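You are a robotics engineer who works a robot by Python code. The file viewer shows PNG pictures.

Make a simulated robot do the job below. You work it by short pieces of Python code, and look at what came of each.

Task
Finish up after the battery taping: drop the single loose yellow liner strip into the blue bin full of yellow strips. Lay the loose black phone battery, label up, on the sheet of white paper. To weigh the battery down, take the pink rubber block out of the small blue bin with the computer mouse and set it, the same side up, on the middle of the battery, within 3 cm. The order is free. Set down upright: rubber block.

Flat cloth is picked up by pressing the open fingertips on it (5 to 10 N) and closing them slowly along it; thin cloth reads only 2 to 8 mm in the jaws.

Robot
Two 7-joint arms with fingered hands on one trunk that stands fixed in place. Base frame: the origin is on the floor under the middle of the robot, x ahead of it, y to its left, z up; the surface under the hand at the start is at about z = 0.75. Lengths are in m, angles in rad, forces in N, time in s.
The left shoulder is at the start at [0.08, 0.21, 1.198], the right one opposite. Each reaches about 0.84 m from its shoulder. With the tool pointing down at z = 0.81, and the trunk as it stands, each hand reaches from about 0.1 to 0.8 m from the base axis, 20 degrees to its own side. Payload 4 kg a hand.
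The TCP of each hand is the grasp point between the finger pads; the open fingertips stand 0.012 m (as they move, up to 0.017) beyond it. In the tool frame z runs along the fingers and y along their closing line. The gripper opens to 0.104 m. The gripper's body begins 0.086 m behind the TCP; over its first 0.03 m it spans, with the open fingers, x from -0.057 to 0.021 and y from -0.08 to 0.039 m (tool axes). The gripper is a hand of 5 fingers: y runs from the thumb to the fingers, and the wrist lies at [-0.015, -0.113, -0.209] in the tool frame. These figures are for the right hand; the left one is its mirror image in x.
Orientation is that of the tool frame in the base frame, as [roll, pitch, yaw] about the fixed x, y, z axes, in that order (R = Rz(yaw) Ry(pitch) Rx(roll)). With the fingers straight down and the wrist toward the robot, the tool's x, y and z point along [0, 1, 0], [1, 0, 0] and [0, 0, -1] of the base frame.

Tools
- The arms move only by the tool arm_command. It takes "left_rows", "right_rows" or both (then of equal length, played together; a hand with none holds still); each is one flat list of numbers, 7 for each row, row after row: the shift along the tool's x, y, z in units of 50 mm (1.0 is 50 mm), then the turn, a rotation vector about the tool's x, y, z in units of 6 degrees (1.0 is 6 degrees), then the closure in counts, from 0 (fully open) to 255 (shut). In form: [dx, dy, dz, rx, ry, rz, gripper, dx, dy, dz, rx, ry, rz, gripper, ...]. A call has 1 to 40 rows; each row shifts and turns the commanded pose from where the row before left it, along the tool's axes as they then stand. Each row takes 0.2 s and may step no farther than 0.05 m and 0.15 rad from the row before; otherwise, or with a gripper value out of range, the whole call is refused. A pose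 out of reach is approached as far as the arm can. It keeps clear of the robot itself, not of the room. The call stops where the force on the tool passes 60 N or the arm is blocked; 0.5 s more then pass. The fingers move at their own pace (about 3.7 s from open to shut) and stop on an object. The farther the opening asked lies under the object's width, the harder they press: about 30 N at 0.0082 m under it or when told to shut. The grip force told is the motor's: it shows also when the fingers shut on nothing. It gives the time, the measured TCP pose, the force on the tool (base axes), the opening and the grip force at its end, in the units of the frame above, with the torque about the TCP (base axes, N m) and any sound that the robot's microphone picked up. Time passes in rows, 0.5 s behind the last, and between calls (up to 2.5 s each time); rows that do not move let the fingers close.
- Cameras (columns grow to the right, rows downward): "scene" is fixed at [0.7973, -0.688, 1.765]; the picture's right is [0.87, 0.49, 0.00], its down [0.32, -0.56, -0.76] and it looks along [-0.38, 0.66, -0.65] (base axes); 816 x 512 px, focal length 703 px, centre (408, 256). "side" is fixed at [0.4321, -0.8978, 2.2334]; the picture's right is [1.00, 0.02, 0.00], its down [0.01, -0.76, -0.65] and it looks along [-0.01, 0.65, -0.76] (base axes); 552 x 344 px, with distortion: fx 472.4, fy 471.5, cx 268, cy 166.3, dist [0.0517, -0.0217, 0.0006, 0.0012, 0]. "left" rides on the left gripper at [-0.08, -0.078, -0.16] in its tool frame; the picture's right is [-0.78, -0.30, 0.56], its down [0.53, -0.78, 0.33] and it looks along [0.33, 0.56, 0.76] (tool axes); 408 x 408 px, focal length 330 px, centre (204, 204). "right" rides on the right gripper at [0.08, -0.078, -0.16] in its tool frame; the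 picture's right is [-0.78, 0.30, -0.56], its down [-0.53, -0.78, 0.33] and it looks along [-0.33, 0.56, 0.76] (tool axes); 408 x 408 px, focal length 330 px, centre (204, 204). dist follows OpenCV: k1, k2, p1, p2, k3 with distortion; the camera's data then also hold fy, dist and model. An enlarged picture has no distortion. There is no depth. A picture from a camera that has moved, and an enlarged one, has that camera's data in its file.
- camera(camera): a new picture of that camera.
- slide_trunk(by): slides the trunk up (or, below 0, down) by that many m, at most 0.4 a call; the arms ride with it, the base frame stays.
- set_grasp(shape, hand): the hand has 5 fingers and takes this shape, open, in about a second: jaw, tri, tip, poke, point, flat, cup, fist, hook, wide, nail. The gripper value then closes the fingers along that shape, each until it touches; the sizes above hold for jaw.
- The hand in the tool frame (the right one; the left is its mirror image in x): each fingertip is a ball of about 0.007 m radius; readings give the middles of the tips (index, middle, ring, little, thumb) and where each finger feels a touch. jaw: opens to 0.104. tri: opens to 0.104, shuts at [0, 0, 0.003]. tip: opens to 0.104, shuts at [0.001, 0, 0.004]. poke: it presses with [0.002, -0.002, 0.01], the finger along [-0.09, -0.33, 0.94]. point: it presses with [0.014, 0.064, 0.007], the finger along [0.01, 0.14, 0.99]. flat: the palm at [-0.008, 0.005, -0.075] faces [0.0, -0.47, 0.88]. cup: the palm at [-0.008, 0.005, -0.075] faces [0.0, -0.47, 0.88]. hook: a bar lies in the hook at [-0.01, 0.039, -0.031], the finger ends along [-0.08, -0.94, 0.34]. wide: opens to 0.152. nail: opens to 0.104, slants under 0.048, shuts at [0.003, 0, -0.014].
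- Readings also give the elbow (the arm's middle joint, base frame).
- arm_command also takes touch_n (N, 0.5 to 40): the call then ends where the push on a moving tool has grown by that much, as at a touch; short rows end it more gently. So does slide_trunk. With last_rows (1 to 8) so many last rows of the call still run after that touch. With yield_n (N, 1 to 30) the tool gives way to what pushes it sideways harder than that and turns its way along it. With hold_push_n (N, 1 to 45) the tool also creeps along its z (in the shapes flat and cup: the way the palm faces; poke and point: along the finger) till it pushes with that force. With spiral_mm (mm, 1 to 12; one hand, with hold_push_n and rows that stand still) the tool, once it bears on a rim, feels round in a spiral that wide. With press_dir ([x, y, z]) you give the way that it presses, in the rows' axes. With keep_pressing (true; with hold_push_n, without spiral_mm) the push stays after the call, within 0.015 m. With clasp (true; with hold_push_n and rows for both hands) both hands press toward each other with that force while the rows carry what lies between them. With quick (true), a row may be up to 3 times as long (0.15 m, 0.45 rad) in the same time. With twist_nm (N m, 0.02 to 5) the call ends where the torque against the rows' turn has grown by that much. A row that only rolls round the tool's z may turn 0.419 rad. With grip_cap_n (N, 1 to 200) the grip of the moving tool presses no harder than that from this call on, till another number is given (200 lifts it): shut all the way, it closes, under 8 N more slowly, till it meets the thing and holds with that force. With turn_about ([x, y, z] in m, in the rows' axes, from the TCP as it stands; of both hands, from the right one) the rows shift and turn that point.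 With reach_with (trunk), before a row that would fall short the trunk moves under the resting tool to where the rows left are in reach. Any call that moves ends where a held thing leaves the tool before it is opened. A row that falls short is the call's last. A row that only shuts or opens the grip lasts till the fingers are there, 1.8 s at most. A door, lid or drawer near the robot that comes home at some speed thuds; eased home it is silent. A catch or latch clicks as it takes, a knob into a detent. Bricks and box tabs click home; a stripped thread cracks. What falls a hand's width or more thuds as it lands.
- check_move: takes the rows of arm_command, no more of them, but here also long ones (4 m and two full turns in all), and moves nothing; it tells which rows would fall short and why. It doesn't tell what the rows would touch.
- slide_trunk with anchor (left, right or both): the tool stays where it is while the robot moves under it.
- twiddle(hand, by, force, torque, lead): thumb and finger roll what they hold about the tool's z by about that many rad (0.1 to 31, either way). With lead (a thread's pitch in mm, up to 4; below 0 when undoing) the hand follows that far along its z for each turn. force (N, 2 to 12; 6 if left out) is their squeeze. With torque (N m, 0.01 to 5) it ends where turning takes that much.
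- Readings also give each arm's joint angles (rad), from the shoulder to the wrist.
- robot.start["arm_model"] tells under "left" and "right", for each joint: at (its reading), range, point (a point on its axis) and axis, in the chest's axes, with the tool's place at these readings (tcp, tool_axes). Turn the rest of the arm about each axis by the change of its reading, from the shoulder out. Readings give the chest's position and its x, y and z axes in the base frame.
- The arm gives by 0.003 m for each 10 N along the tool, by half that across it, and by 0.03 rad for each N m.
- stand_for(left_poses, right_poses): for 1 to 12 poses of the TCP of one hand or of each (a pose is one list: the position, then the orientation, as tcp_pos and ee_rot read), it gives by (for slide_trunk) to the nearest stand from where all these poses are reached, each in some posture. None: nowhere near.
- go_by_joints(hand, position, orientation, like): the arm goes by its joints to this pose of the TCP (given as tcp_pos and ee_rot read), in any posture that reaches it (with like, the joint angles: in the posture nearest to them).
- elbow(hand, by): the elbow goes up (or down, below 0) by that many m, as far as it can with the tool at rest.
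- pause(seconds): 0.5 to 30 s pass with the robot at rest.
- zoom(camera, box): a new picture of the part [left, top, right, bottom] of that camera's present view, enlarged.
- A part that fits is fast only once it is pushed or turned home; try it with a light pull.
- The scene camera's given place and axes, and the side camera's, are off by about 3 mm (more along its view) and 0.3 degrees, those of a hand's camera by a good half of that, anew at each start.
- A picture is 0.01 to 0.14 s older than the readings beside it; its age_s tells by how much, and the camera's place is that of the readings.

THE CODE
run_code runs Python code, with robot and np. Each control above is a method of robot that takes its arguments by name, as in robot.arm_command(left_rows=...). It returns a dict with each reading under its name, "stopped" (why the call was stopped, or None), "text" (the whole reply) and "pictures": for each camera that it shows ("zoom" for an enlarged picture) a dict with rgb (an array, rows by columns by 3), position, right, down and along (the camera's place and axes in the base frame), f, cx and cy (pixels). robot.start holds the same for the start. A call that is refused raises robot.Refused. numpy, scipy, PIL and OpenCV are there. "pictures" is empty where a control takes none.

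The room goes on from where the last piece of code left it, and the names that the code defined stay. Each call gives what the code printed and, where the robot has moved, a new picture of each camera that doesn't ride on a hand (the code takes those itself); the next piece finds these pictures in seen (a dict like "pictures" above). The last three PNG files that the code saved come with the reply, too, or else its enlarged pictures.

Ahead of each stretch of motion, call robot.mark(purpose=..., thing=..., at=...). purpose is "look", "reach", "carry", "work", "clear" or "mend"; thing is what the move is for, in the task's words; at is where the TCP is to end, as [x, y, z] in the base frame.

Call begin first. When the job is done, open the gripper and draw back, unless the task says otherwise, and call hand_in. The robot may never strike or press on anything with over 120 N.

Request:
begin()

```text
The code runs in /workdir/runs/start0.
time: 0.0
left_tcp_pos: [0.2447, 0.3506, 1.0867]
left_ee_rot: [-3.139, 0.002, 1.573]
left_force: [-0.5, -0.1, -0.2]
left_ft_torque: [-0.01, 0.04, 0.01]
left_opening: 0.1036
left_gripper_force: 0.1
left_shape: jaw
left_fingertips: [[-0.0061, 0.0571, 0.0025], [0.0108, 0.0593, 0.0034], [0.0282, 0.06, 0.0], [0.0424, 0.0567, -0.019], [0.0, -0.059, 0.0026]]
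left_joint angles: [-1.157, -1.161, 2.484, 2.365, 1.738, -1.866, 0.236]
left_elbow: [-0.0389, 0.4495, 1.0642]
right_tcp_pos: [0.4556, 0.0224, 1.0597]
right_ee_rot: [-3.138, 0.003, 1.571]
right_force: [0.3, 0.4, 0.5]
right_ft_torque: [-0.04, 0.02, 0.02]
right_opening: 0.1037
right_gripper_force: 0.1
right_shape: jaw
right_fingertips: [[0.0057, 0.0577, 0.004], [-0.0116, 0.059, 0.0041], [-0.0279, 0.0593, -0.0005], [-0.0432, 0.0566, -0.019], [0.0007, -0.0593, 0.0028]]
right_joint angles: [-0.894, 0.906, 0.257, 1.785, -0.658, -2.011, 0.187]
right_elbow: [0.2183, -0.0325, 0.9965]
trunk travel left (down, up): [-0.573, 0.267]
chest position: [0.0025, 0.001, 1.1982]
chest axes: [[1.0, 0.0, -0.0014], [0.0, 1.0, -0.0016], [0.0014, 0.0016, 1.0]]
at 0 s; pictures: scene, side
```

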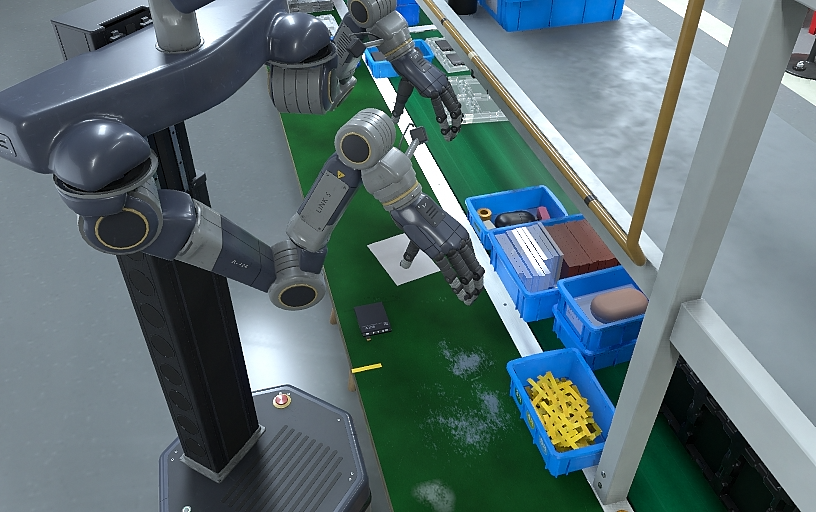

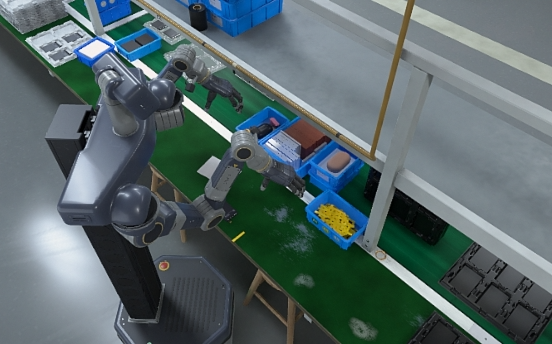

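```python
from PIL import Image
import numpy as np
print(robot.start.keys())
for k,v in robot.start['pictures'].items():
    print(k,{a:b for a,b in v.items() if a!='rgb'})
print(robot.start['arm_model'])
def save(p,name):
    Image.fromarray(np.asarray(p['rgb']).astype('uint8')).save(name)
z1=robot.zoom(camera='scene',box=[320,280,440,390])
z2=robot.zoom(camera='scene',box=[455,170,591,270])
z3=robot.zoom(camera='scene',box=[340,210,476,300])
for i,z in enumerate([z1,z2,z3]):
    p=z['pictures']['zoom'];print(z['text']);print({a:b for a,b in p.items() if a!='rgb'},p['rgb'].shape)
    save(p,f'z{i}.png')
```

```text
dict_keys(['stopped', 'text', 'time', 'left_tcp_pos', 'left_ee_rot', 'left_force', 'left_ft_torque', 'left_opening', 'left_gripper_force', 'left_shape', 'left_fingertips', 'left_joint angles', 'left_elbow', 'right_tcp_pos', 'right_ee_rot', 'right_force', 'right_ft_torque', 'right_opening', 'right_gripper_force', 'right_shape', 'right_fingertips', 'right_joint angles', 'right_elbow', 'trunk travel left (down, up)', 'chest position', 'chest axes', 'pictures', 'arm_model'])
scene {'position': array([ 0.7973, -0.688 ,  1.765 ]), 'right': array([0.8692, 0.4945, 0.    ]), 'down': array([ 0.3201, -0.5626, -0.7622]), 'along': array([-0.3769,  0.6625, -0.6474]), 'f': 703.4, 'cx': 408.0, 'cy': 256.0, 'age_s': 0.088}
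right {'position': array([0.3778, 0.1015, 1.2193]), 'right': array([ 0.2971, -0.776 ,  0.5565]), 'down': array([-0.777 , -0.5352, -0.3314]), 'along': array([ 0.555 , -0.3339, -0.7619]), 'f': 330.4, 'cx': 204.0, 'cy': 204.0, 'age_s': 0.112}
left {'position': array([0.1668, 0.2726, 1.2482]), 'right': array([-0.2958, -0.7766, -0.5562]), 'down': array([-0.7772,  0.5342, -0.3326]), 'along': array([ 0.5554,  0.3339, -0.7616]), 'f': 330.4, 'cx': 204.0, 'cy': 204.0, 'age_s': 0.092}
side {'position': array([ 0.4321, -0.8978,  2.2334]), 'right': array([0.9998, 0.0197, 0.    ]), 'down': array([ 0.0149, -0.7584, -0.6517]), 'along': array([-0.0128,  0.6515, -0.7585]), 'f': 472.4, 'cx': 268.0, 'cy': 166.3, 'fy': 471.5, 'dist': array([ 0.0517, -0.0217,  0.0006,  0.0012,  0.    ]), 'model': 'radial', 'age_s': 0.092}
{'left': {'at': [-1.15698, -1.16134, 2.48291, 2.36405, 1.73765, -1.86628, 0.23562], 'range': [[-1.8675, 1.8675], [-1.15192, 2.16421], [-2.56563, 2.56563], [0.03491, 2.56563], [-2.86234, 2.86234], [-2.00713, 2.00713], [-3.00197, 3.00197]], 'point': [[0.0783, 0.2079, 0.0705], [0.0784, 0.2081, 0.0005], [0.0452, 0.2837, -0.0352], [-0.0408, 0.4496, -0.1332], [0.0126, 0.4086, -0.0618], [0.1281, 0.3627, 0.0999], [0.1703, 0.3628, 0.0441]], 'axis': [[-0.0014, -0.0016, 1.0], [-0.9156, -0.402, -0.0019], [0.3683, -0.8406, 0.3972], [0.8228, 0.0957, -0.5603], [-0.5661, 0.2251, -0.793], [-0.1862, -0.9721, -0.143], [-0.6033, -0.0018, 0.7975]], 'slides': [False, False, False, False, False, False, False], 'tcp': [0.2419, 0.3481, -0.1091], 'tool_axes': [[-0.0001, 1.0, 0.0022], [1.0, 0.0001, 0.0018], [0.0018, 0.0022, -1.0]]}, 'right': {'at': [-0.89308, 0.90652, 0.25621, 1.78582, -0.65869, -2.01132, 0.1871], 'range': [[-1.8675, 1.8675], [-1.15192, 2.16421], [-2.56563, 2.56563], [0.03491, 2.56563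], [-2.86234, 2.86234], [-2.00713, 2.00713], [-3.00197, 3.00197]], 'point': [[0.0783, -0.2121, 0.0699], [0.0784, -0.2119, -0.0001], [0.1229, -0.1566, -0.0555], [0.2153, -0.0337, -0.1998], [0.2466, -0.0311, -0.1069], [0.3387, 0.0029, 0.0719], [0.381, 0.003, 0.016]], 'axis': [[0.0014, 0.0016, -1.0], [0.779, -0.6271, 0.0], [0.4946, 0.6144, -0.6148], [0.6558, -0.728, -0.1999], [0.4517, 0.1663, 0.8765], [0.1484, -0.9828, 0.11], [0.6031, 0.0018, -0.7977]], 'slides': [False, False, False, False, False, False, False], 'tcp': [0.4525, 0.0183, -0.1371], 'tool_axes': [[0.0, 1.0, 0.0023], [1.0, 0.0, 0.0016], [0.0016, 0.0023, -1.0]]}}
4.65 times; it has an f, cx and cy of its own
{'position': array([ 0.7973, -0.688 ,  1.765 ]), 'right': array([0.8692, 0.4945, 0.    ]), 'down': array([ 0.3201, -0.5626, -0.7622]), 'along': array([-0.3769,  0.6625, -0.6474]), 'f': 3273.8, 'cx': 538.3, 'cy': -111.7, 'age_s': 0.088} (512, 816, 3)
5.12 times; it has an f, cx and cy of its own
{'position': array([ 0.7973, -0.688 ,  1.765 ]), 'right': array([0.8692, 0.4945, 0.    ]), 'down': array([ 0.3201, -0.5626, -0.7622]), 'along': array([-0.3769,  0.6625, -0.6474]), 'f': 3601.2, 'cx': -180.8, 'cy': 440.3, 'age_s': 0.088} (512, 816, 3)
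5.69 times; it has an f, cx and cy of its own
{'position': array([ 0.7973, -0.688 ,  1.765 ]), 'right': array([0.8692, 0.4945, 0.    ]), 'down': array([ 0.3201, -0.5626, -0.7622]), 'along': array([-0.3769,  0.6625, -0.6474]), 'f': 4001.3, 'cx': 408.0, 'cy': 261.7, 'age_s': 0.088} (512, 816, 3)
at 0 s; pictures: z0.png, z1.png, z2.png
```

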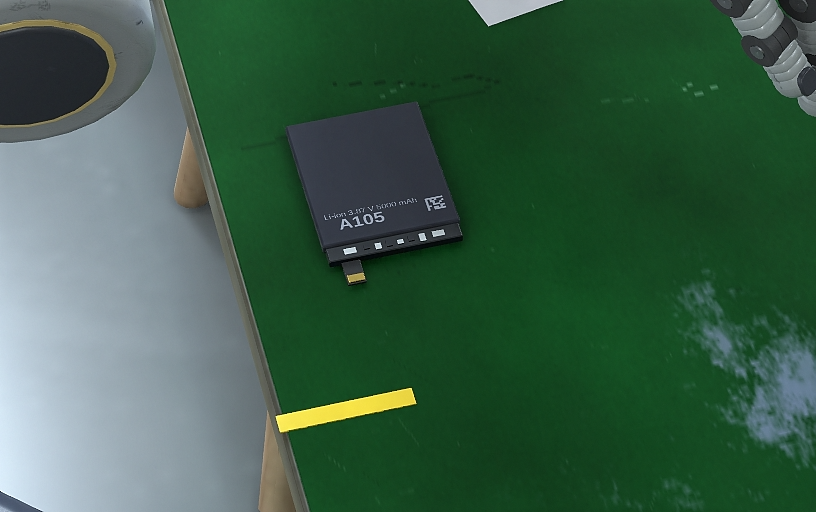

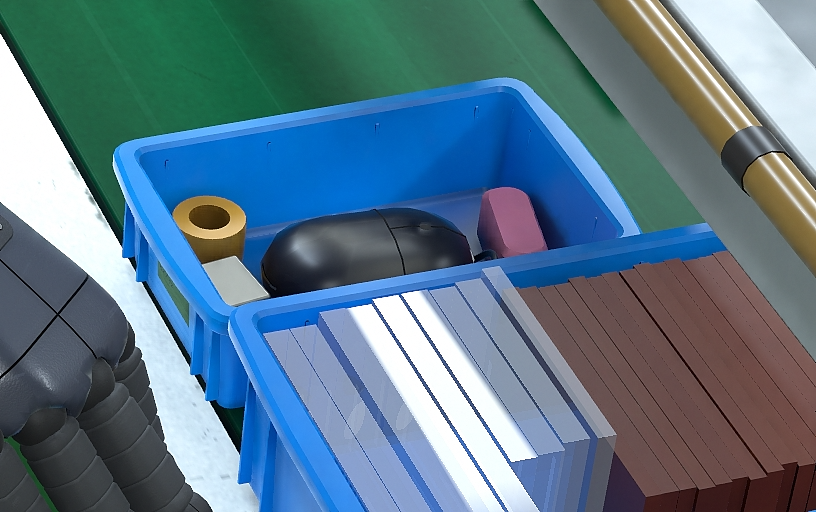

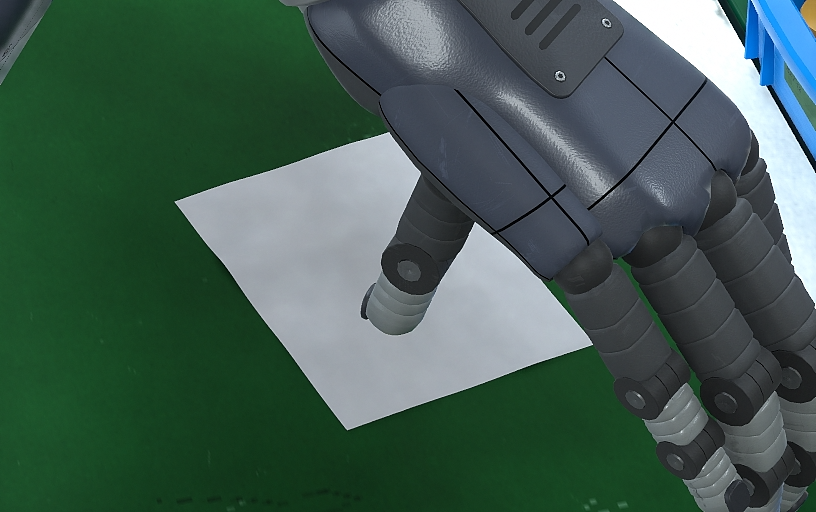

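```python
Z={'bat':z1['pictures']['zoom'],'bin':z2['pictures']['zoom'],'paper':z3['pictures']['zoom']}
P0=robot.start['pictures']
im=np.hstack([P0['left']['rgb'],P0['right']['rgb']])
Image.fromarray(im).resize((1632,816),Image.LANCZOS).save('h.png')
a=robot.zoom(camera='side',box=[225,95,317,152]);Z['sbin']=a['pictures']['zoom'];save(Z['sbin'],'z1.png')
a=robot.zoom(camera='side',box=[190,195,282,252]);Z['sbat']=a['pictures']['zoom'];save(Z['sbat'],'z2.png')
```

```text
at 0 s; pictures: h.png, z1.png, z2.png
```

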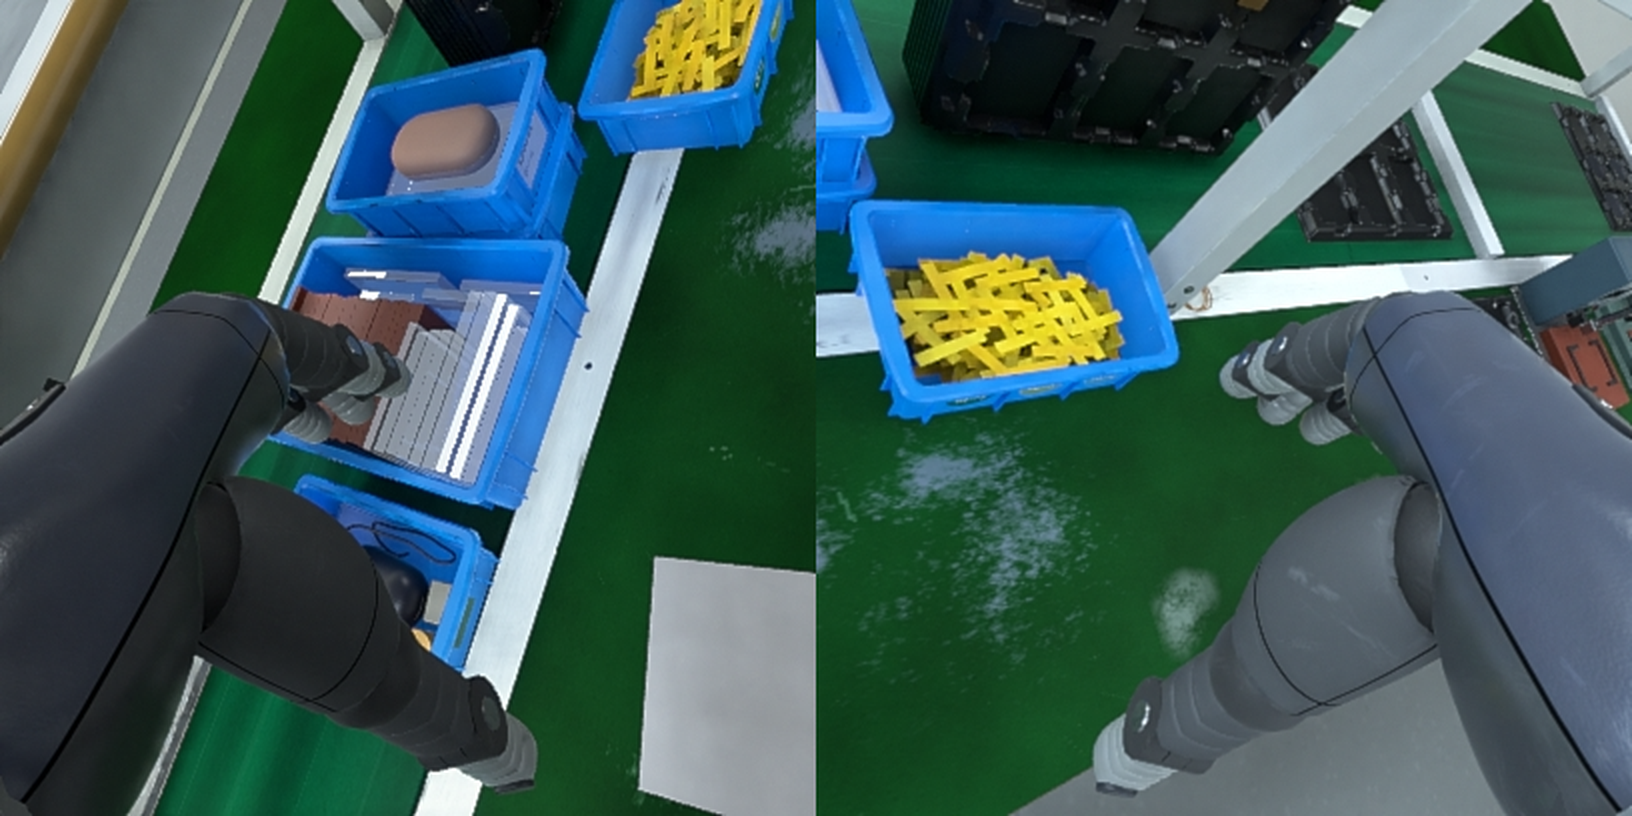

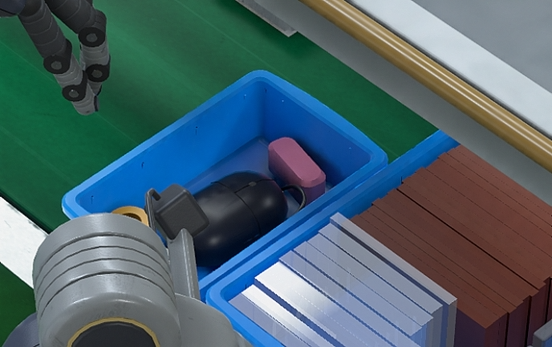

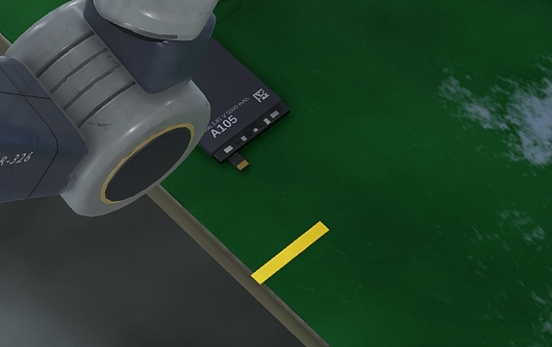

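```python
np.set_printoptions(precision=4,suppress=True,linewidth=160)
def ray(p,u,v):
    d=np.array(p['along'])+np.array(p['right'])*(u-p['cx'])/p['f']+np.array(p['down'])*(v-p['cy'])/p.get('fy',p['f'])
    return np.array(p['position']),d/np.linalg.norm(d)
def onz(p,u,v,z):
    o,d=ray(p,u,v);return o+d*(z-o[2])/d[2]
def tri(*obs):
    A=np.zeros((3,3));b=np.zeros(3);rs=[]
    for p,u,v in obs:
        o,d=ray(p,u,v);M=np.eye(3)-np.outer(d,d);A+=M;b+=M@o;rs.append((o,M))
    x=np.linalg.solve(A,b)
    return x,[round(float(np.linalg.norm(M@(x-o))),4) for o,M in rs]
def proj(p,x):
    r=np.array(x)-p['position'];w=r@p['along']
    return np.array([p['cx']+p['f']*(r@p['right'])/w,p['cy']+p.get('fy',p['f'])*(r@p['down'])/w])
print({a:b for a,b in Z['sbat'].items() if a!='rgb'})
for n,a,b in [('s_far_left',(411.5,388),(320.5,221.5)),('s_far_right',(416.5,403.5),(329,230.5)),('s_near_left',(276,416.5),(251,275)),('s_near_r',(281,432.5),(259.5,284.5)),
  ('gold',(356,278),(243,165)),('batcorner',(462,237),(290,110)),('QR',(435,204),(262,96)),('batc2',(329,263),(220,162))]:
    print(n,tri((Z['bat'],*a),(Z['sbat'],*b)),onz(Z['bat'],*a,0.75),onz(Z['sbat'],*b,0.75))
for a in [(287,127),(417,102),(460,221),(324,250)]: print('bat',onz(Z['bat'],*a,0.755))
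for a in [(175,202),(347,430),(594,345)]: print('paper',onz(Z['paper'],*a,0.75))
for a in [(654/2,557/2),(639/2,790/2)]: print('paperL',onz(P0['left'],*a,0.75))
a=robot.zoom(camera='scene',box=[340,350,400,388]);Z['strip']=a['pictures']['zoom'];save(Z['strip'],'z0.png')
a=robot.zoom(camera='side',box=[222,226,254,246]);Z['sstrip']=a['pictures']['zoom'];save(Z['sstrip'],'z1.png')
a=robot.zoom(camera='scene',box=[335,295,415,345]);Z['bat2']=a['pictures']['zoom'];save(Z['bat2'],'z2.png')
```

```text
{'position': array([ 0.4321, -0.8978,  2.2334]), 'right': array([0.9998, 0.0197, 0.    ]), 'down': array([ 0.0149, -0.7584, -0.6517]), 'along': array([-0.0128,  0.6515, -0.7585]), 'f': 2837.7, 'cx': 467.9, 'cy': -170.4, 'age_s': 0.092}
s_far_left (array([0.3233, 0.0447, 0.7645]), [0.002, 0.002]) [0.3166 0.0529 0.75  ] [0.3225 0.0563 0.75  ]
s_far_right (array([0.3288, 0.0392, 0.7634]), [0.0017, 0.0017]) [0.3226 0.0469 0.75  ] [0.3281 0.0499 0.75  ]
s_near_left (array([0.2835, 0.0066, 0.7631]), [0.0022, 0.0022]) [0.277  0.0131 0.75  ] [0.2824 0.0172 0.75  ]
s_near_r (array([0.2889, 0.0015, 0.7615]), [0.0019, 0.0019]) [0.2833 0.0071 0.75  ] [0.288  0.0106 0.75  ]
gold (array([0.2733, 0.0833, 0.7664]), [0.0023, 0.0023]) [0.2649 0.093  0.75  ] [0.2718 0.097  0.75  ]
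batcorner (array([0.2998, 0.1247, 0.7669]), [0.0024, 0.0024]) [0.2915 0.1354 0.75  ] [0.2987 0.1393 0.75  ]
QR (array([0.2819, 0.1327, 0.7703]), [0.0023, 0.0023]) [0.2715 0.1464 0.75  ] [0.2802 0.1498 0.75  ]
batc2 (array([0.2588, 0.0853, 0.7661]), [0.0024, 0.0024]) [0.2504 0.0947 0.75  ] [0.2573 0.0989 0.75  ]
bat [0.1935 0.1504 0.755 ]
bat [0.2349 0.192  0.755 ]
bat [0.2885 0.139  0.755 ]
bat [0.2473 0.0961 0.755 ]
paper [0.1074 0.3367 0.75  ]
paper [0.2346 0.2551 0.75  ]
paper [0.2926 0.3431 0.75  ]
paperL [0.2957 0.3515 0.75  ]
paperL [0.168  0.4337 0.75  ]
at 0 s; pictures: z0.png, z1.png, z2.png
```

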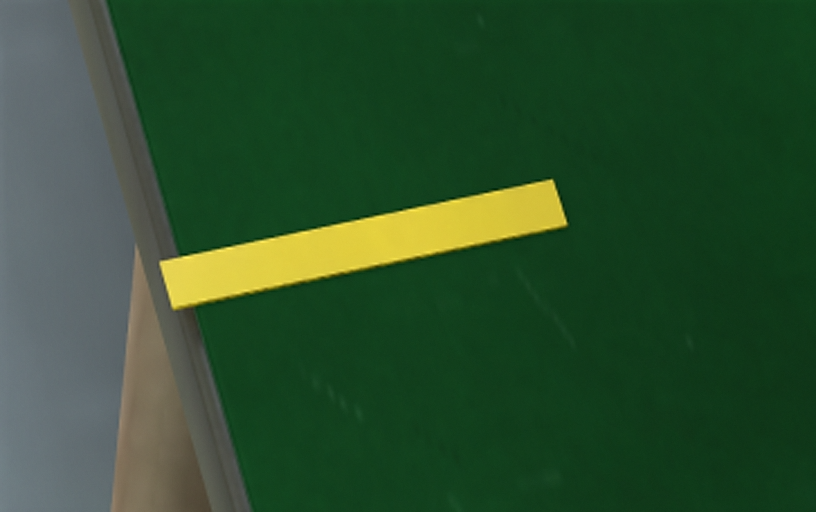

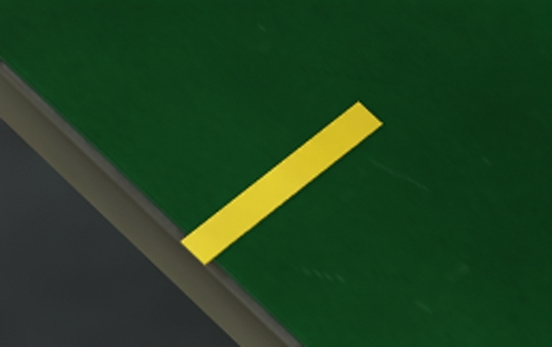

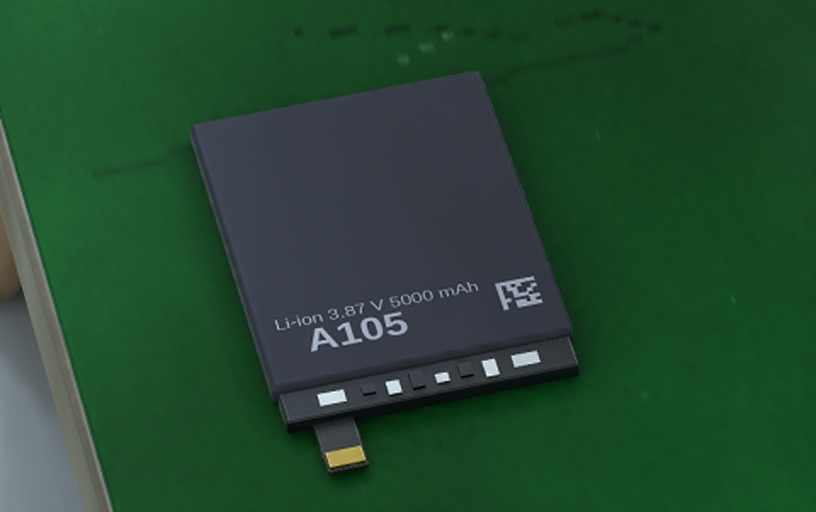

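```python
def zm(name,cam,box):
    a=robot.zoom(camera=cam,box=box);Z[name]=a['pictures']['zoom'];return Z[name]
save(zm('sc_mid','scene',[420,270,600,383]),'z0.png')
a=zm('l_a','left',[280,170,380,270]);b=zm('l_b','left',[280,0,408,140])
print(a['rgb'].shape,b['rgb'].shape)
Image.fromarray(np.hstack([a['rgb'],b['rgb']])).resize((1632,816),Image.LANCZOS).save('z1.png')
a=zm('si_mid','side',[250,175,400,268])
Image.fromarray(a['rgb']).resize((1104,688),Image.LANCZOS).save('z2.png');print(a['rgb'].shape)
```

```text
(408, 408, 3) (408, 408, 3)
(347, 552, 3)
at 0 s; pictures: z0.png, z1.png, z2.png
```

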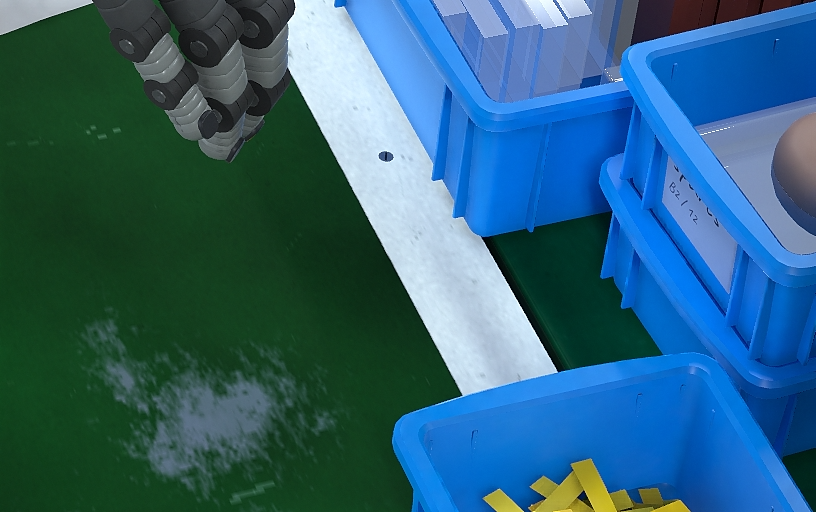

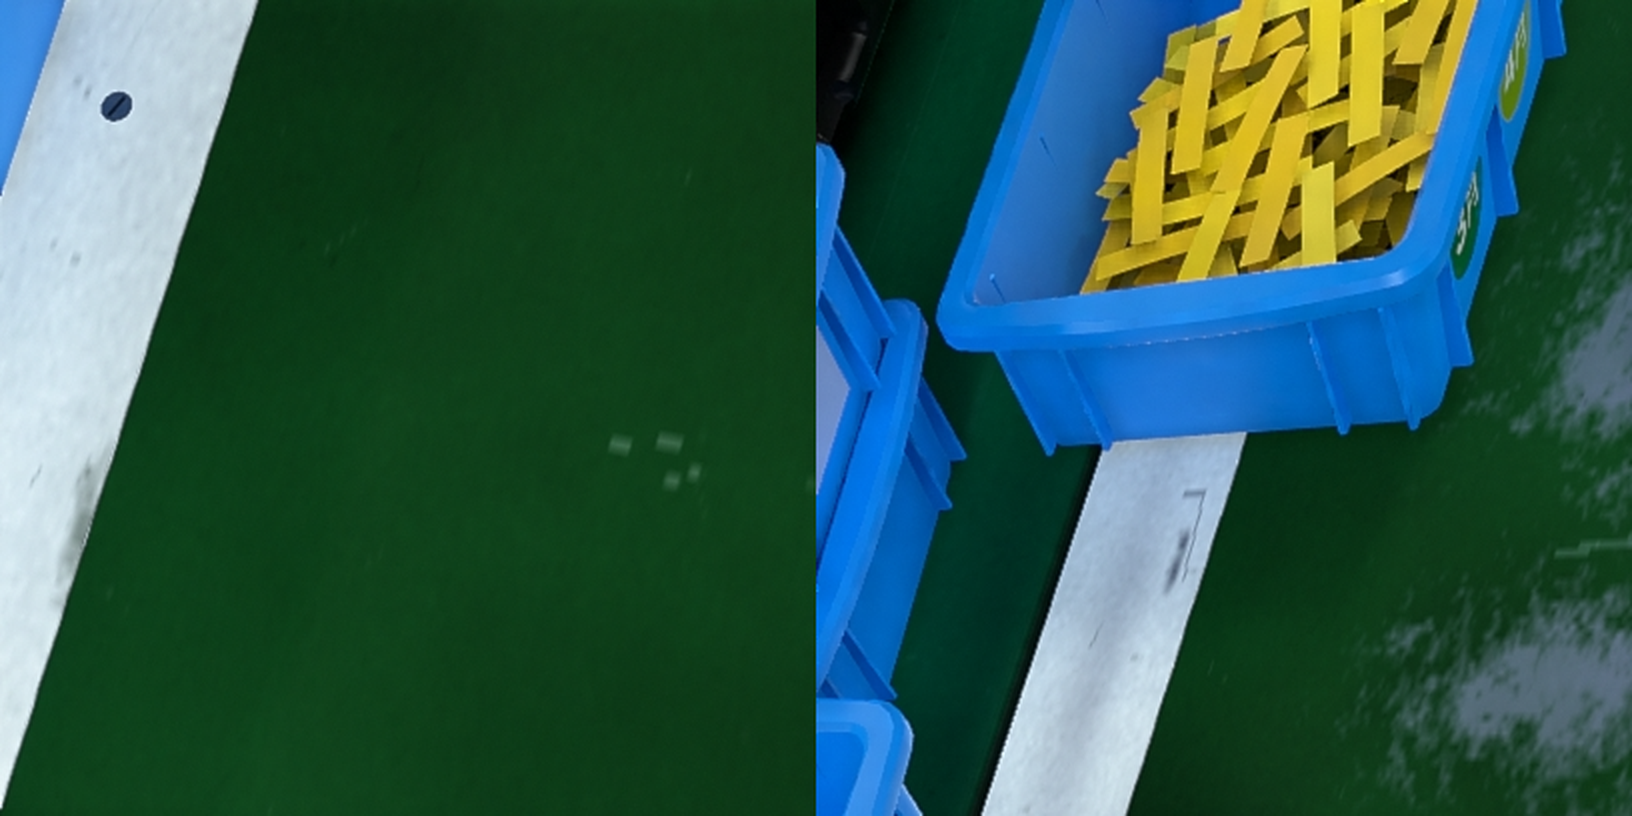

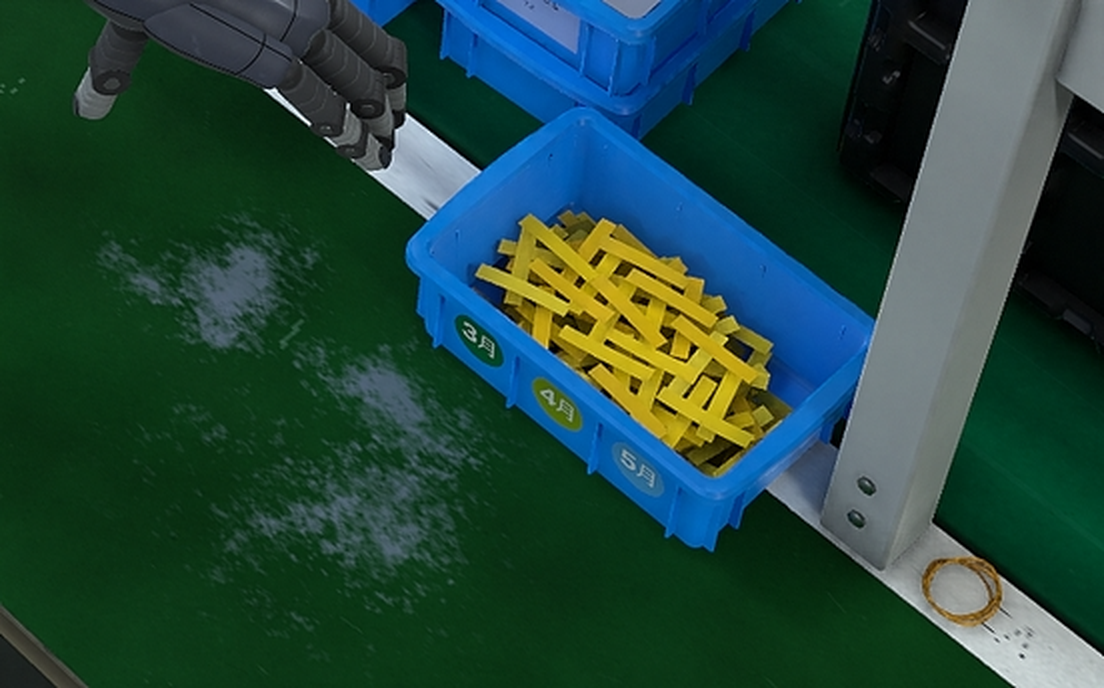

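```python
save(zm('sc_y','scene',[400,340,660,503]),'z0.png')
a=zm('r_a','right',[0,90,204,294]);b=zm('r_b','right',[0,200,204,404])
Image.fromarray(np.hstack([a['rgb'],b['rgb']])).resize((1632,816),Image.LANCZOS).save('z1.png')
save(zm('sc_y2','scene',[490,345,650,480]),'z2.png')
```

```text
at 0 s; pictures: z0.png, z1.png, z2.png
```

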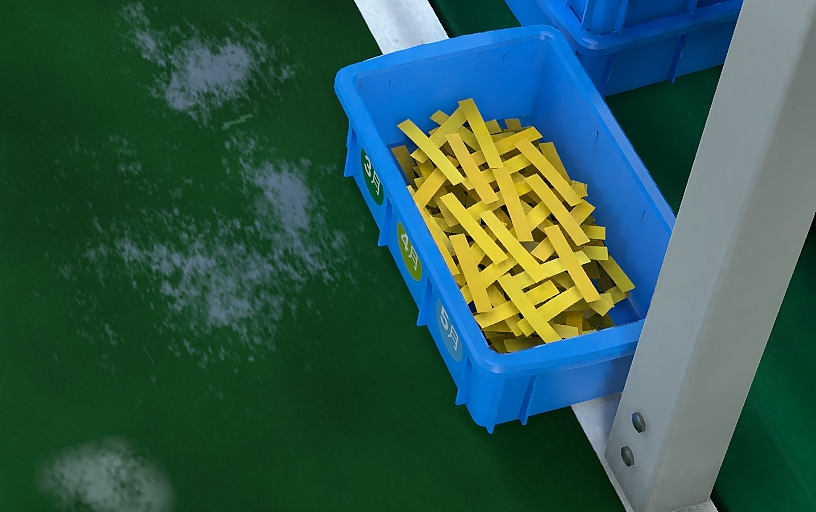

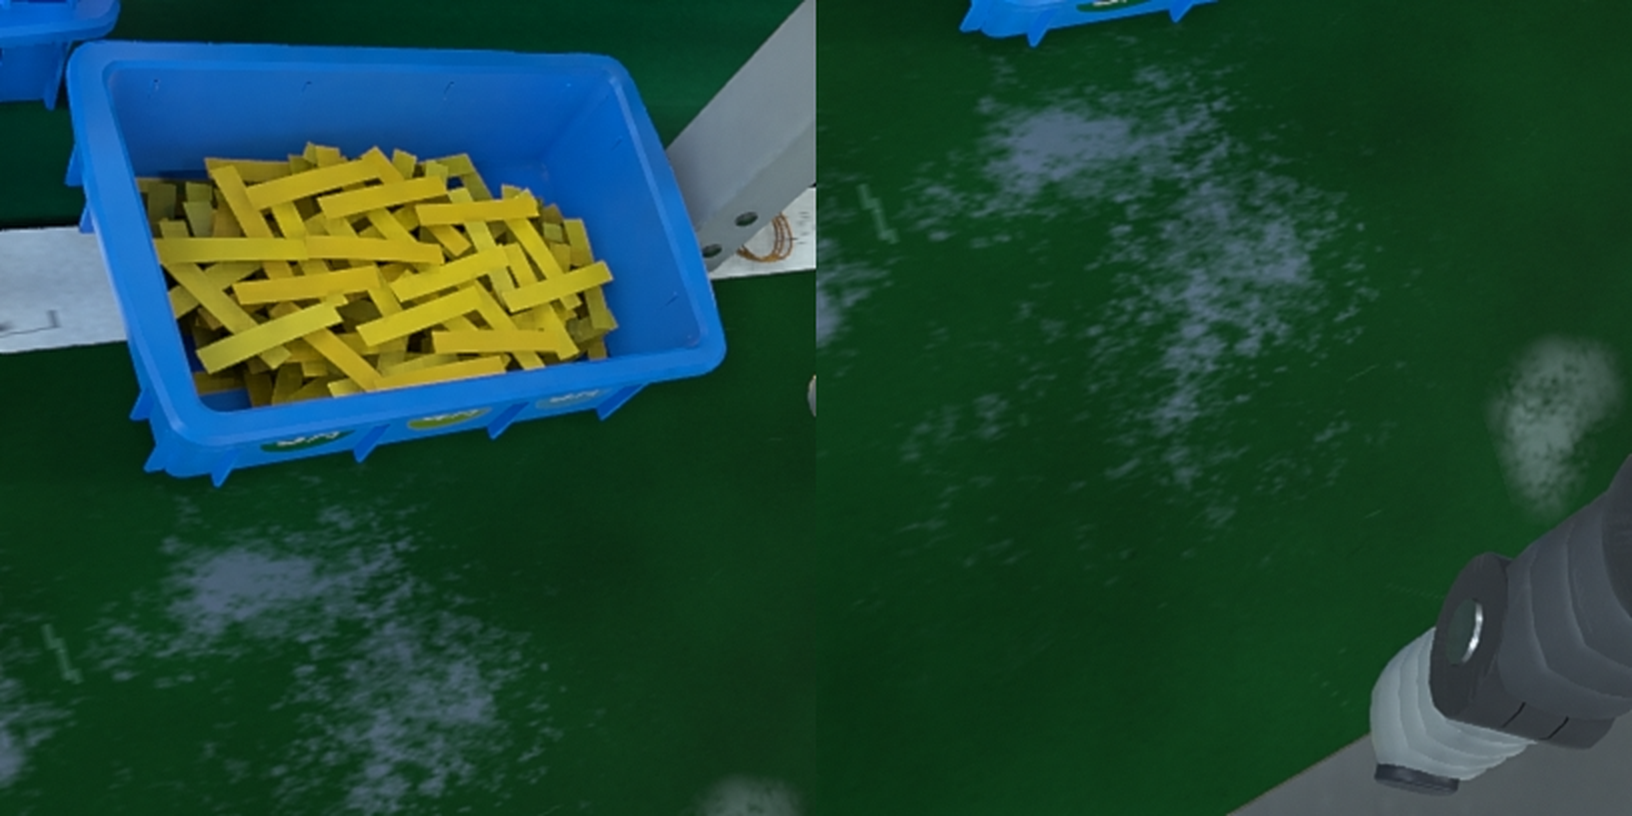

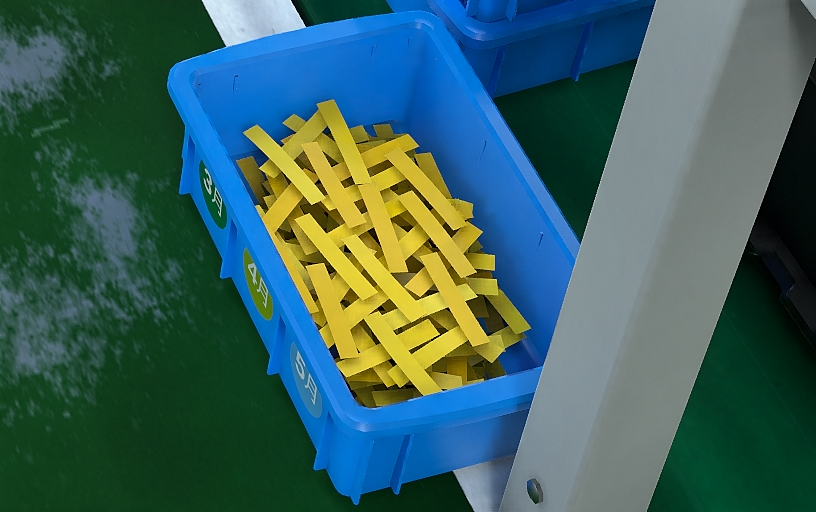

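```python
from scipy.optimize import least_squares
from scipy.spatial.transform import Rotation as Rot
Z['L0']=P0['left'];Z['R0']=P0['right'];Z['S0']=P0['scene']
CAM={'bat':'scene','bin':'scene','paper':'scene','strip':'scene','bat2':'scene','sc_mid':'scene','sc_y':'scene','sc_y2':'scene','S0':'scene','sbin':'side','sbat':'side','sstrip':'side','si_mid':'side','l_a':'left','l_b':'left','L0':'left','r_a':'right','r_b':'right','R0':'right'}
def zm(name,cam,box):
    a=robot.zoom(camera=cam,box=box);Z[name]=a['pictures']['zoom'];CAM[name]=cam;return Z[name]
def h(n,u,v): return (n,u/2,v/2)
def sm(u,v): return ('si_mid',u/2,v*347/688)
F={
'screw':[('sc_mid',386,156.5),h('l_a',116.5,106.5)],
'T_d1':[('sc_mid',116,130.5),h('l_a',620.5,445),sm(20,80)],
'T_d2':[('sc_mid',102,135),h('l_a',670,441),sm(14,90)],
'T_scr':[('sc_mid',253,491),h('r_a',62,653),sm(292,333)],
'b1':[('sc_y',638,422),sm(866,486),h('r_a',746,219)],
'b2':[('sc_y',627,456),sm(856,518),h('r_a',711,251)],
'y1':[('sc_y2',243,133),h('r_a',211,373),sm(475,276)],
'y2':[('sc_y2',257,125),h('r_a',196,352),sm(481,264)],
'y3':[('sc_y2',392,272),h('r_a',443,264),sm(656,348),h('l_b',1307-816,46)],
'y4':[('sc_y2',474,346),h('r_a',612,279),sm(746,447)],
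'y5':[('sc_y2',311,204),h('r_a',342,320),h('l_b',1333-816,166)],
'r1':[('sc_y2',180,193),h('r_a',218,486),sm(433,347),h('l_b',1472-816,364)],
'r2':[('sc_y2',221,278),h('r_a',359,461),sm(507,408),h('l_b',1517-816,213)],
'r3':[('sc_y2',268,374),h('r_a',493,437),sm(588,474),h('l_b',1565-816,54)],
'r4':[('sc_y2',314,469),h('r_a',602,418),sm(666,537)],
'T_s1':[('strip',553.5,179),('sstrip',359,101)],
'T_s2':[('strip',568,225),('sstrip',383,124)],
'T_s3':[('strip',160,262),('sstrip',180.5,242)],
'T_s4':[('strip',173,308),('sstrip',205,265)],
'gold':[('bat',356,278),('sbat',243,165)],
'QR':[('bat',435,204),('sbat',262,96)],
}
cams=['scene','side','left','right']
def corr(p,c):
    M=np.array([p['right'],p['down'],p['along']]).T
    U,_,Vt=np.linalg.svd(M);M=U@Vt
    M2=M@Rot.from_rotvec(c[3:]).as_matrix()
    q=dict(p);q['position']=p['position']+M@c[:3];q['right'],q['down'],q['along']=M2.T
    return q
def BA(zt_prior=(0.75,0.005),extra=None):
    global CC,PTS,ZT
    names=list(F)
    x0=np.concatenate([np.zeros(24),[0.75]]+[tri(*[(Z[n],u,v) for n,u,v in F[k]])[0] for k in names])
    def res(x):
        r=[];cc={c:x[6*i:6*i+6] for i,c in enumerate(cams)}
        for c in cams:
            s=1 if c in('scene','side') else 0.6
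            r+=list(cc[c]/(s*np.array([.003,.003,.005,.0045,.0045,.0045])))
        r.append((x[24]-zt_prior[0])/zt_prior[1])
        cache={}
        for i,k in enumerate(names):
            X=x[25+3*i:28+3*i]
            for n,u,v in F[k]:
                if n not in cache: cache[n]=corr(Z[n],cc[CAM[n]])
                s=1.2 if CAM[n] in('scene','side') else 1.0
                r+=list((proj(cache[n],X)-[u,v])/max(s,Z[n]['f']*0.00025))
            if k.startswith('T_'): r.append((X[2]-x[24])/0.0005)
        return np.array(r)
    s=least_squares(res,x0,loss='soft_l1',x_scale=0.003)
    CC={c:s.x[6*i:6*i+6] for i,c in enumerate(cams)};ZT=s.x[24]
    PTS={k:s.x[25+3*i:28+3*i] for i,k in enumerate(names)}
    sd=np.sqrt(np.diag(np.linalg.inv(s.jac.T@s.jac)))
    print('cost',s.cost,len(s.fun),'max',np.abs(s.fun).max(),'ZT',ZT,sd[24]);print(CC)
    for i,k in enumerate(names): print(k,PTS[k],sd[25+3*i:28+3*i])
def C(n): return corr(Z[n],CC[CAM[n]])
BA()
save(zm('pk','scene',[515,190,575,228]),'z0.png')
a=zm('spk','side',[258,108,294,134]);Image.fromarray(a['rgb']).resize((1104,694),Image.LANCZOS).save('z1.png')
a=zm('lpk','left',[140,230,260,350]);Image.fromarray(a['rgb']).resize((816,816),Image.LANCZOS).save('z2.png')
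```

```text
cost 65.58643078524673 152 max 23.023161480338402 ZT 0.7483916181200663 0.0031434682557314824
{'scene': array([-0.0001,  0.0016,  0.0046,  0.0019,  0.0044,  0.0029]), 'side': array([-0.0006, -0.0007, -0.002 ,  0.0005, -0.0014, -0.0017]), 'left': array([ 0.0001, -0.0002, -0.0005,  0.0001,  0.0001, -0.0007]), 'right': array([ 0.0001, -0.0005, -0.0007,  0.0007,  0.0003, -0.0004])}
screw [0.4605 0.3214 0.748 ] [0.0021 0.0018 0.0032]
T_d1 [0.3455 0.2767 0.7482] [0.0019 0.0017 0.0032]
T_d2 [0.3417 0.2696 0.7485] [0.0019 0.0017 0.0032]
T_scr [0.491  0.1139 0.7483] [0.002  0.0017 0.0031]
b1 [ 0.7602 -0.009   0.808 ] [0.0025 0.0019 0.0026]
b2 [ 0.7601 -0.009   0.7779] [0.0025 0.0019 0.0027]
y1 [0.5824 0.1258 0.7849] [0.0021 0.0017 0.0029]
y2 [0.5862 0.1334 0.7849] [0.0021 0.0017 0.0029]
y3 [0.6702 0.0835 0.7854] [0.0023 0.0017 0.0027]
y4 [0.7084 0.0382 0.8116] [0.003  0.0021 0.0027]
y5 [0.6252 0.1019 0.785 ] [0.0022 0.0017 0.0027]
r1 [0.5628 0.1042 0.7521] [0.0021 0.0017 0.0028]
r2 [0.5985 0.0686 0.7516] [0.0022 0.0017 0.0028]
r3 [0.6367 0.0301 0.7519] [0.0023 0.0017 0.0028]
r4 [ 0.6721 -0.0054  0.752 ] [0.0023 0.0018 0.0028]
T_s1 [0.3192 0.0591 0.7484] [0.0019 0.0017 0.0032]
T_s2 [0.3253 0.0528 0.7484] [0.0019 0.0017 0.0032]
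T_s3 [0.2794 0.0192 0.7484] [0.0019 0.0017 0.0032]
T_s4 [0.2855 0.0131 0.7484] [0.0019 0.0017 0.0032]
gold [0.2689 0.0976 0.7507] [0.0021 0.0025 0.004 ]
QR [0.2775 0.1481 0.7541] [0.0021 0.0026 0.0041]
at 0 s; pictures: z0.png, z1.png, z2.png
```

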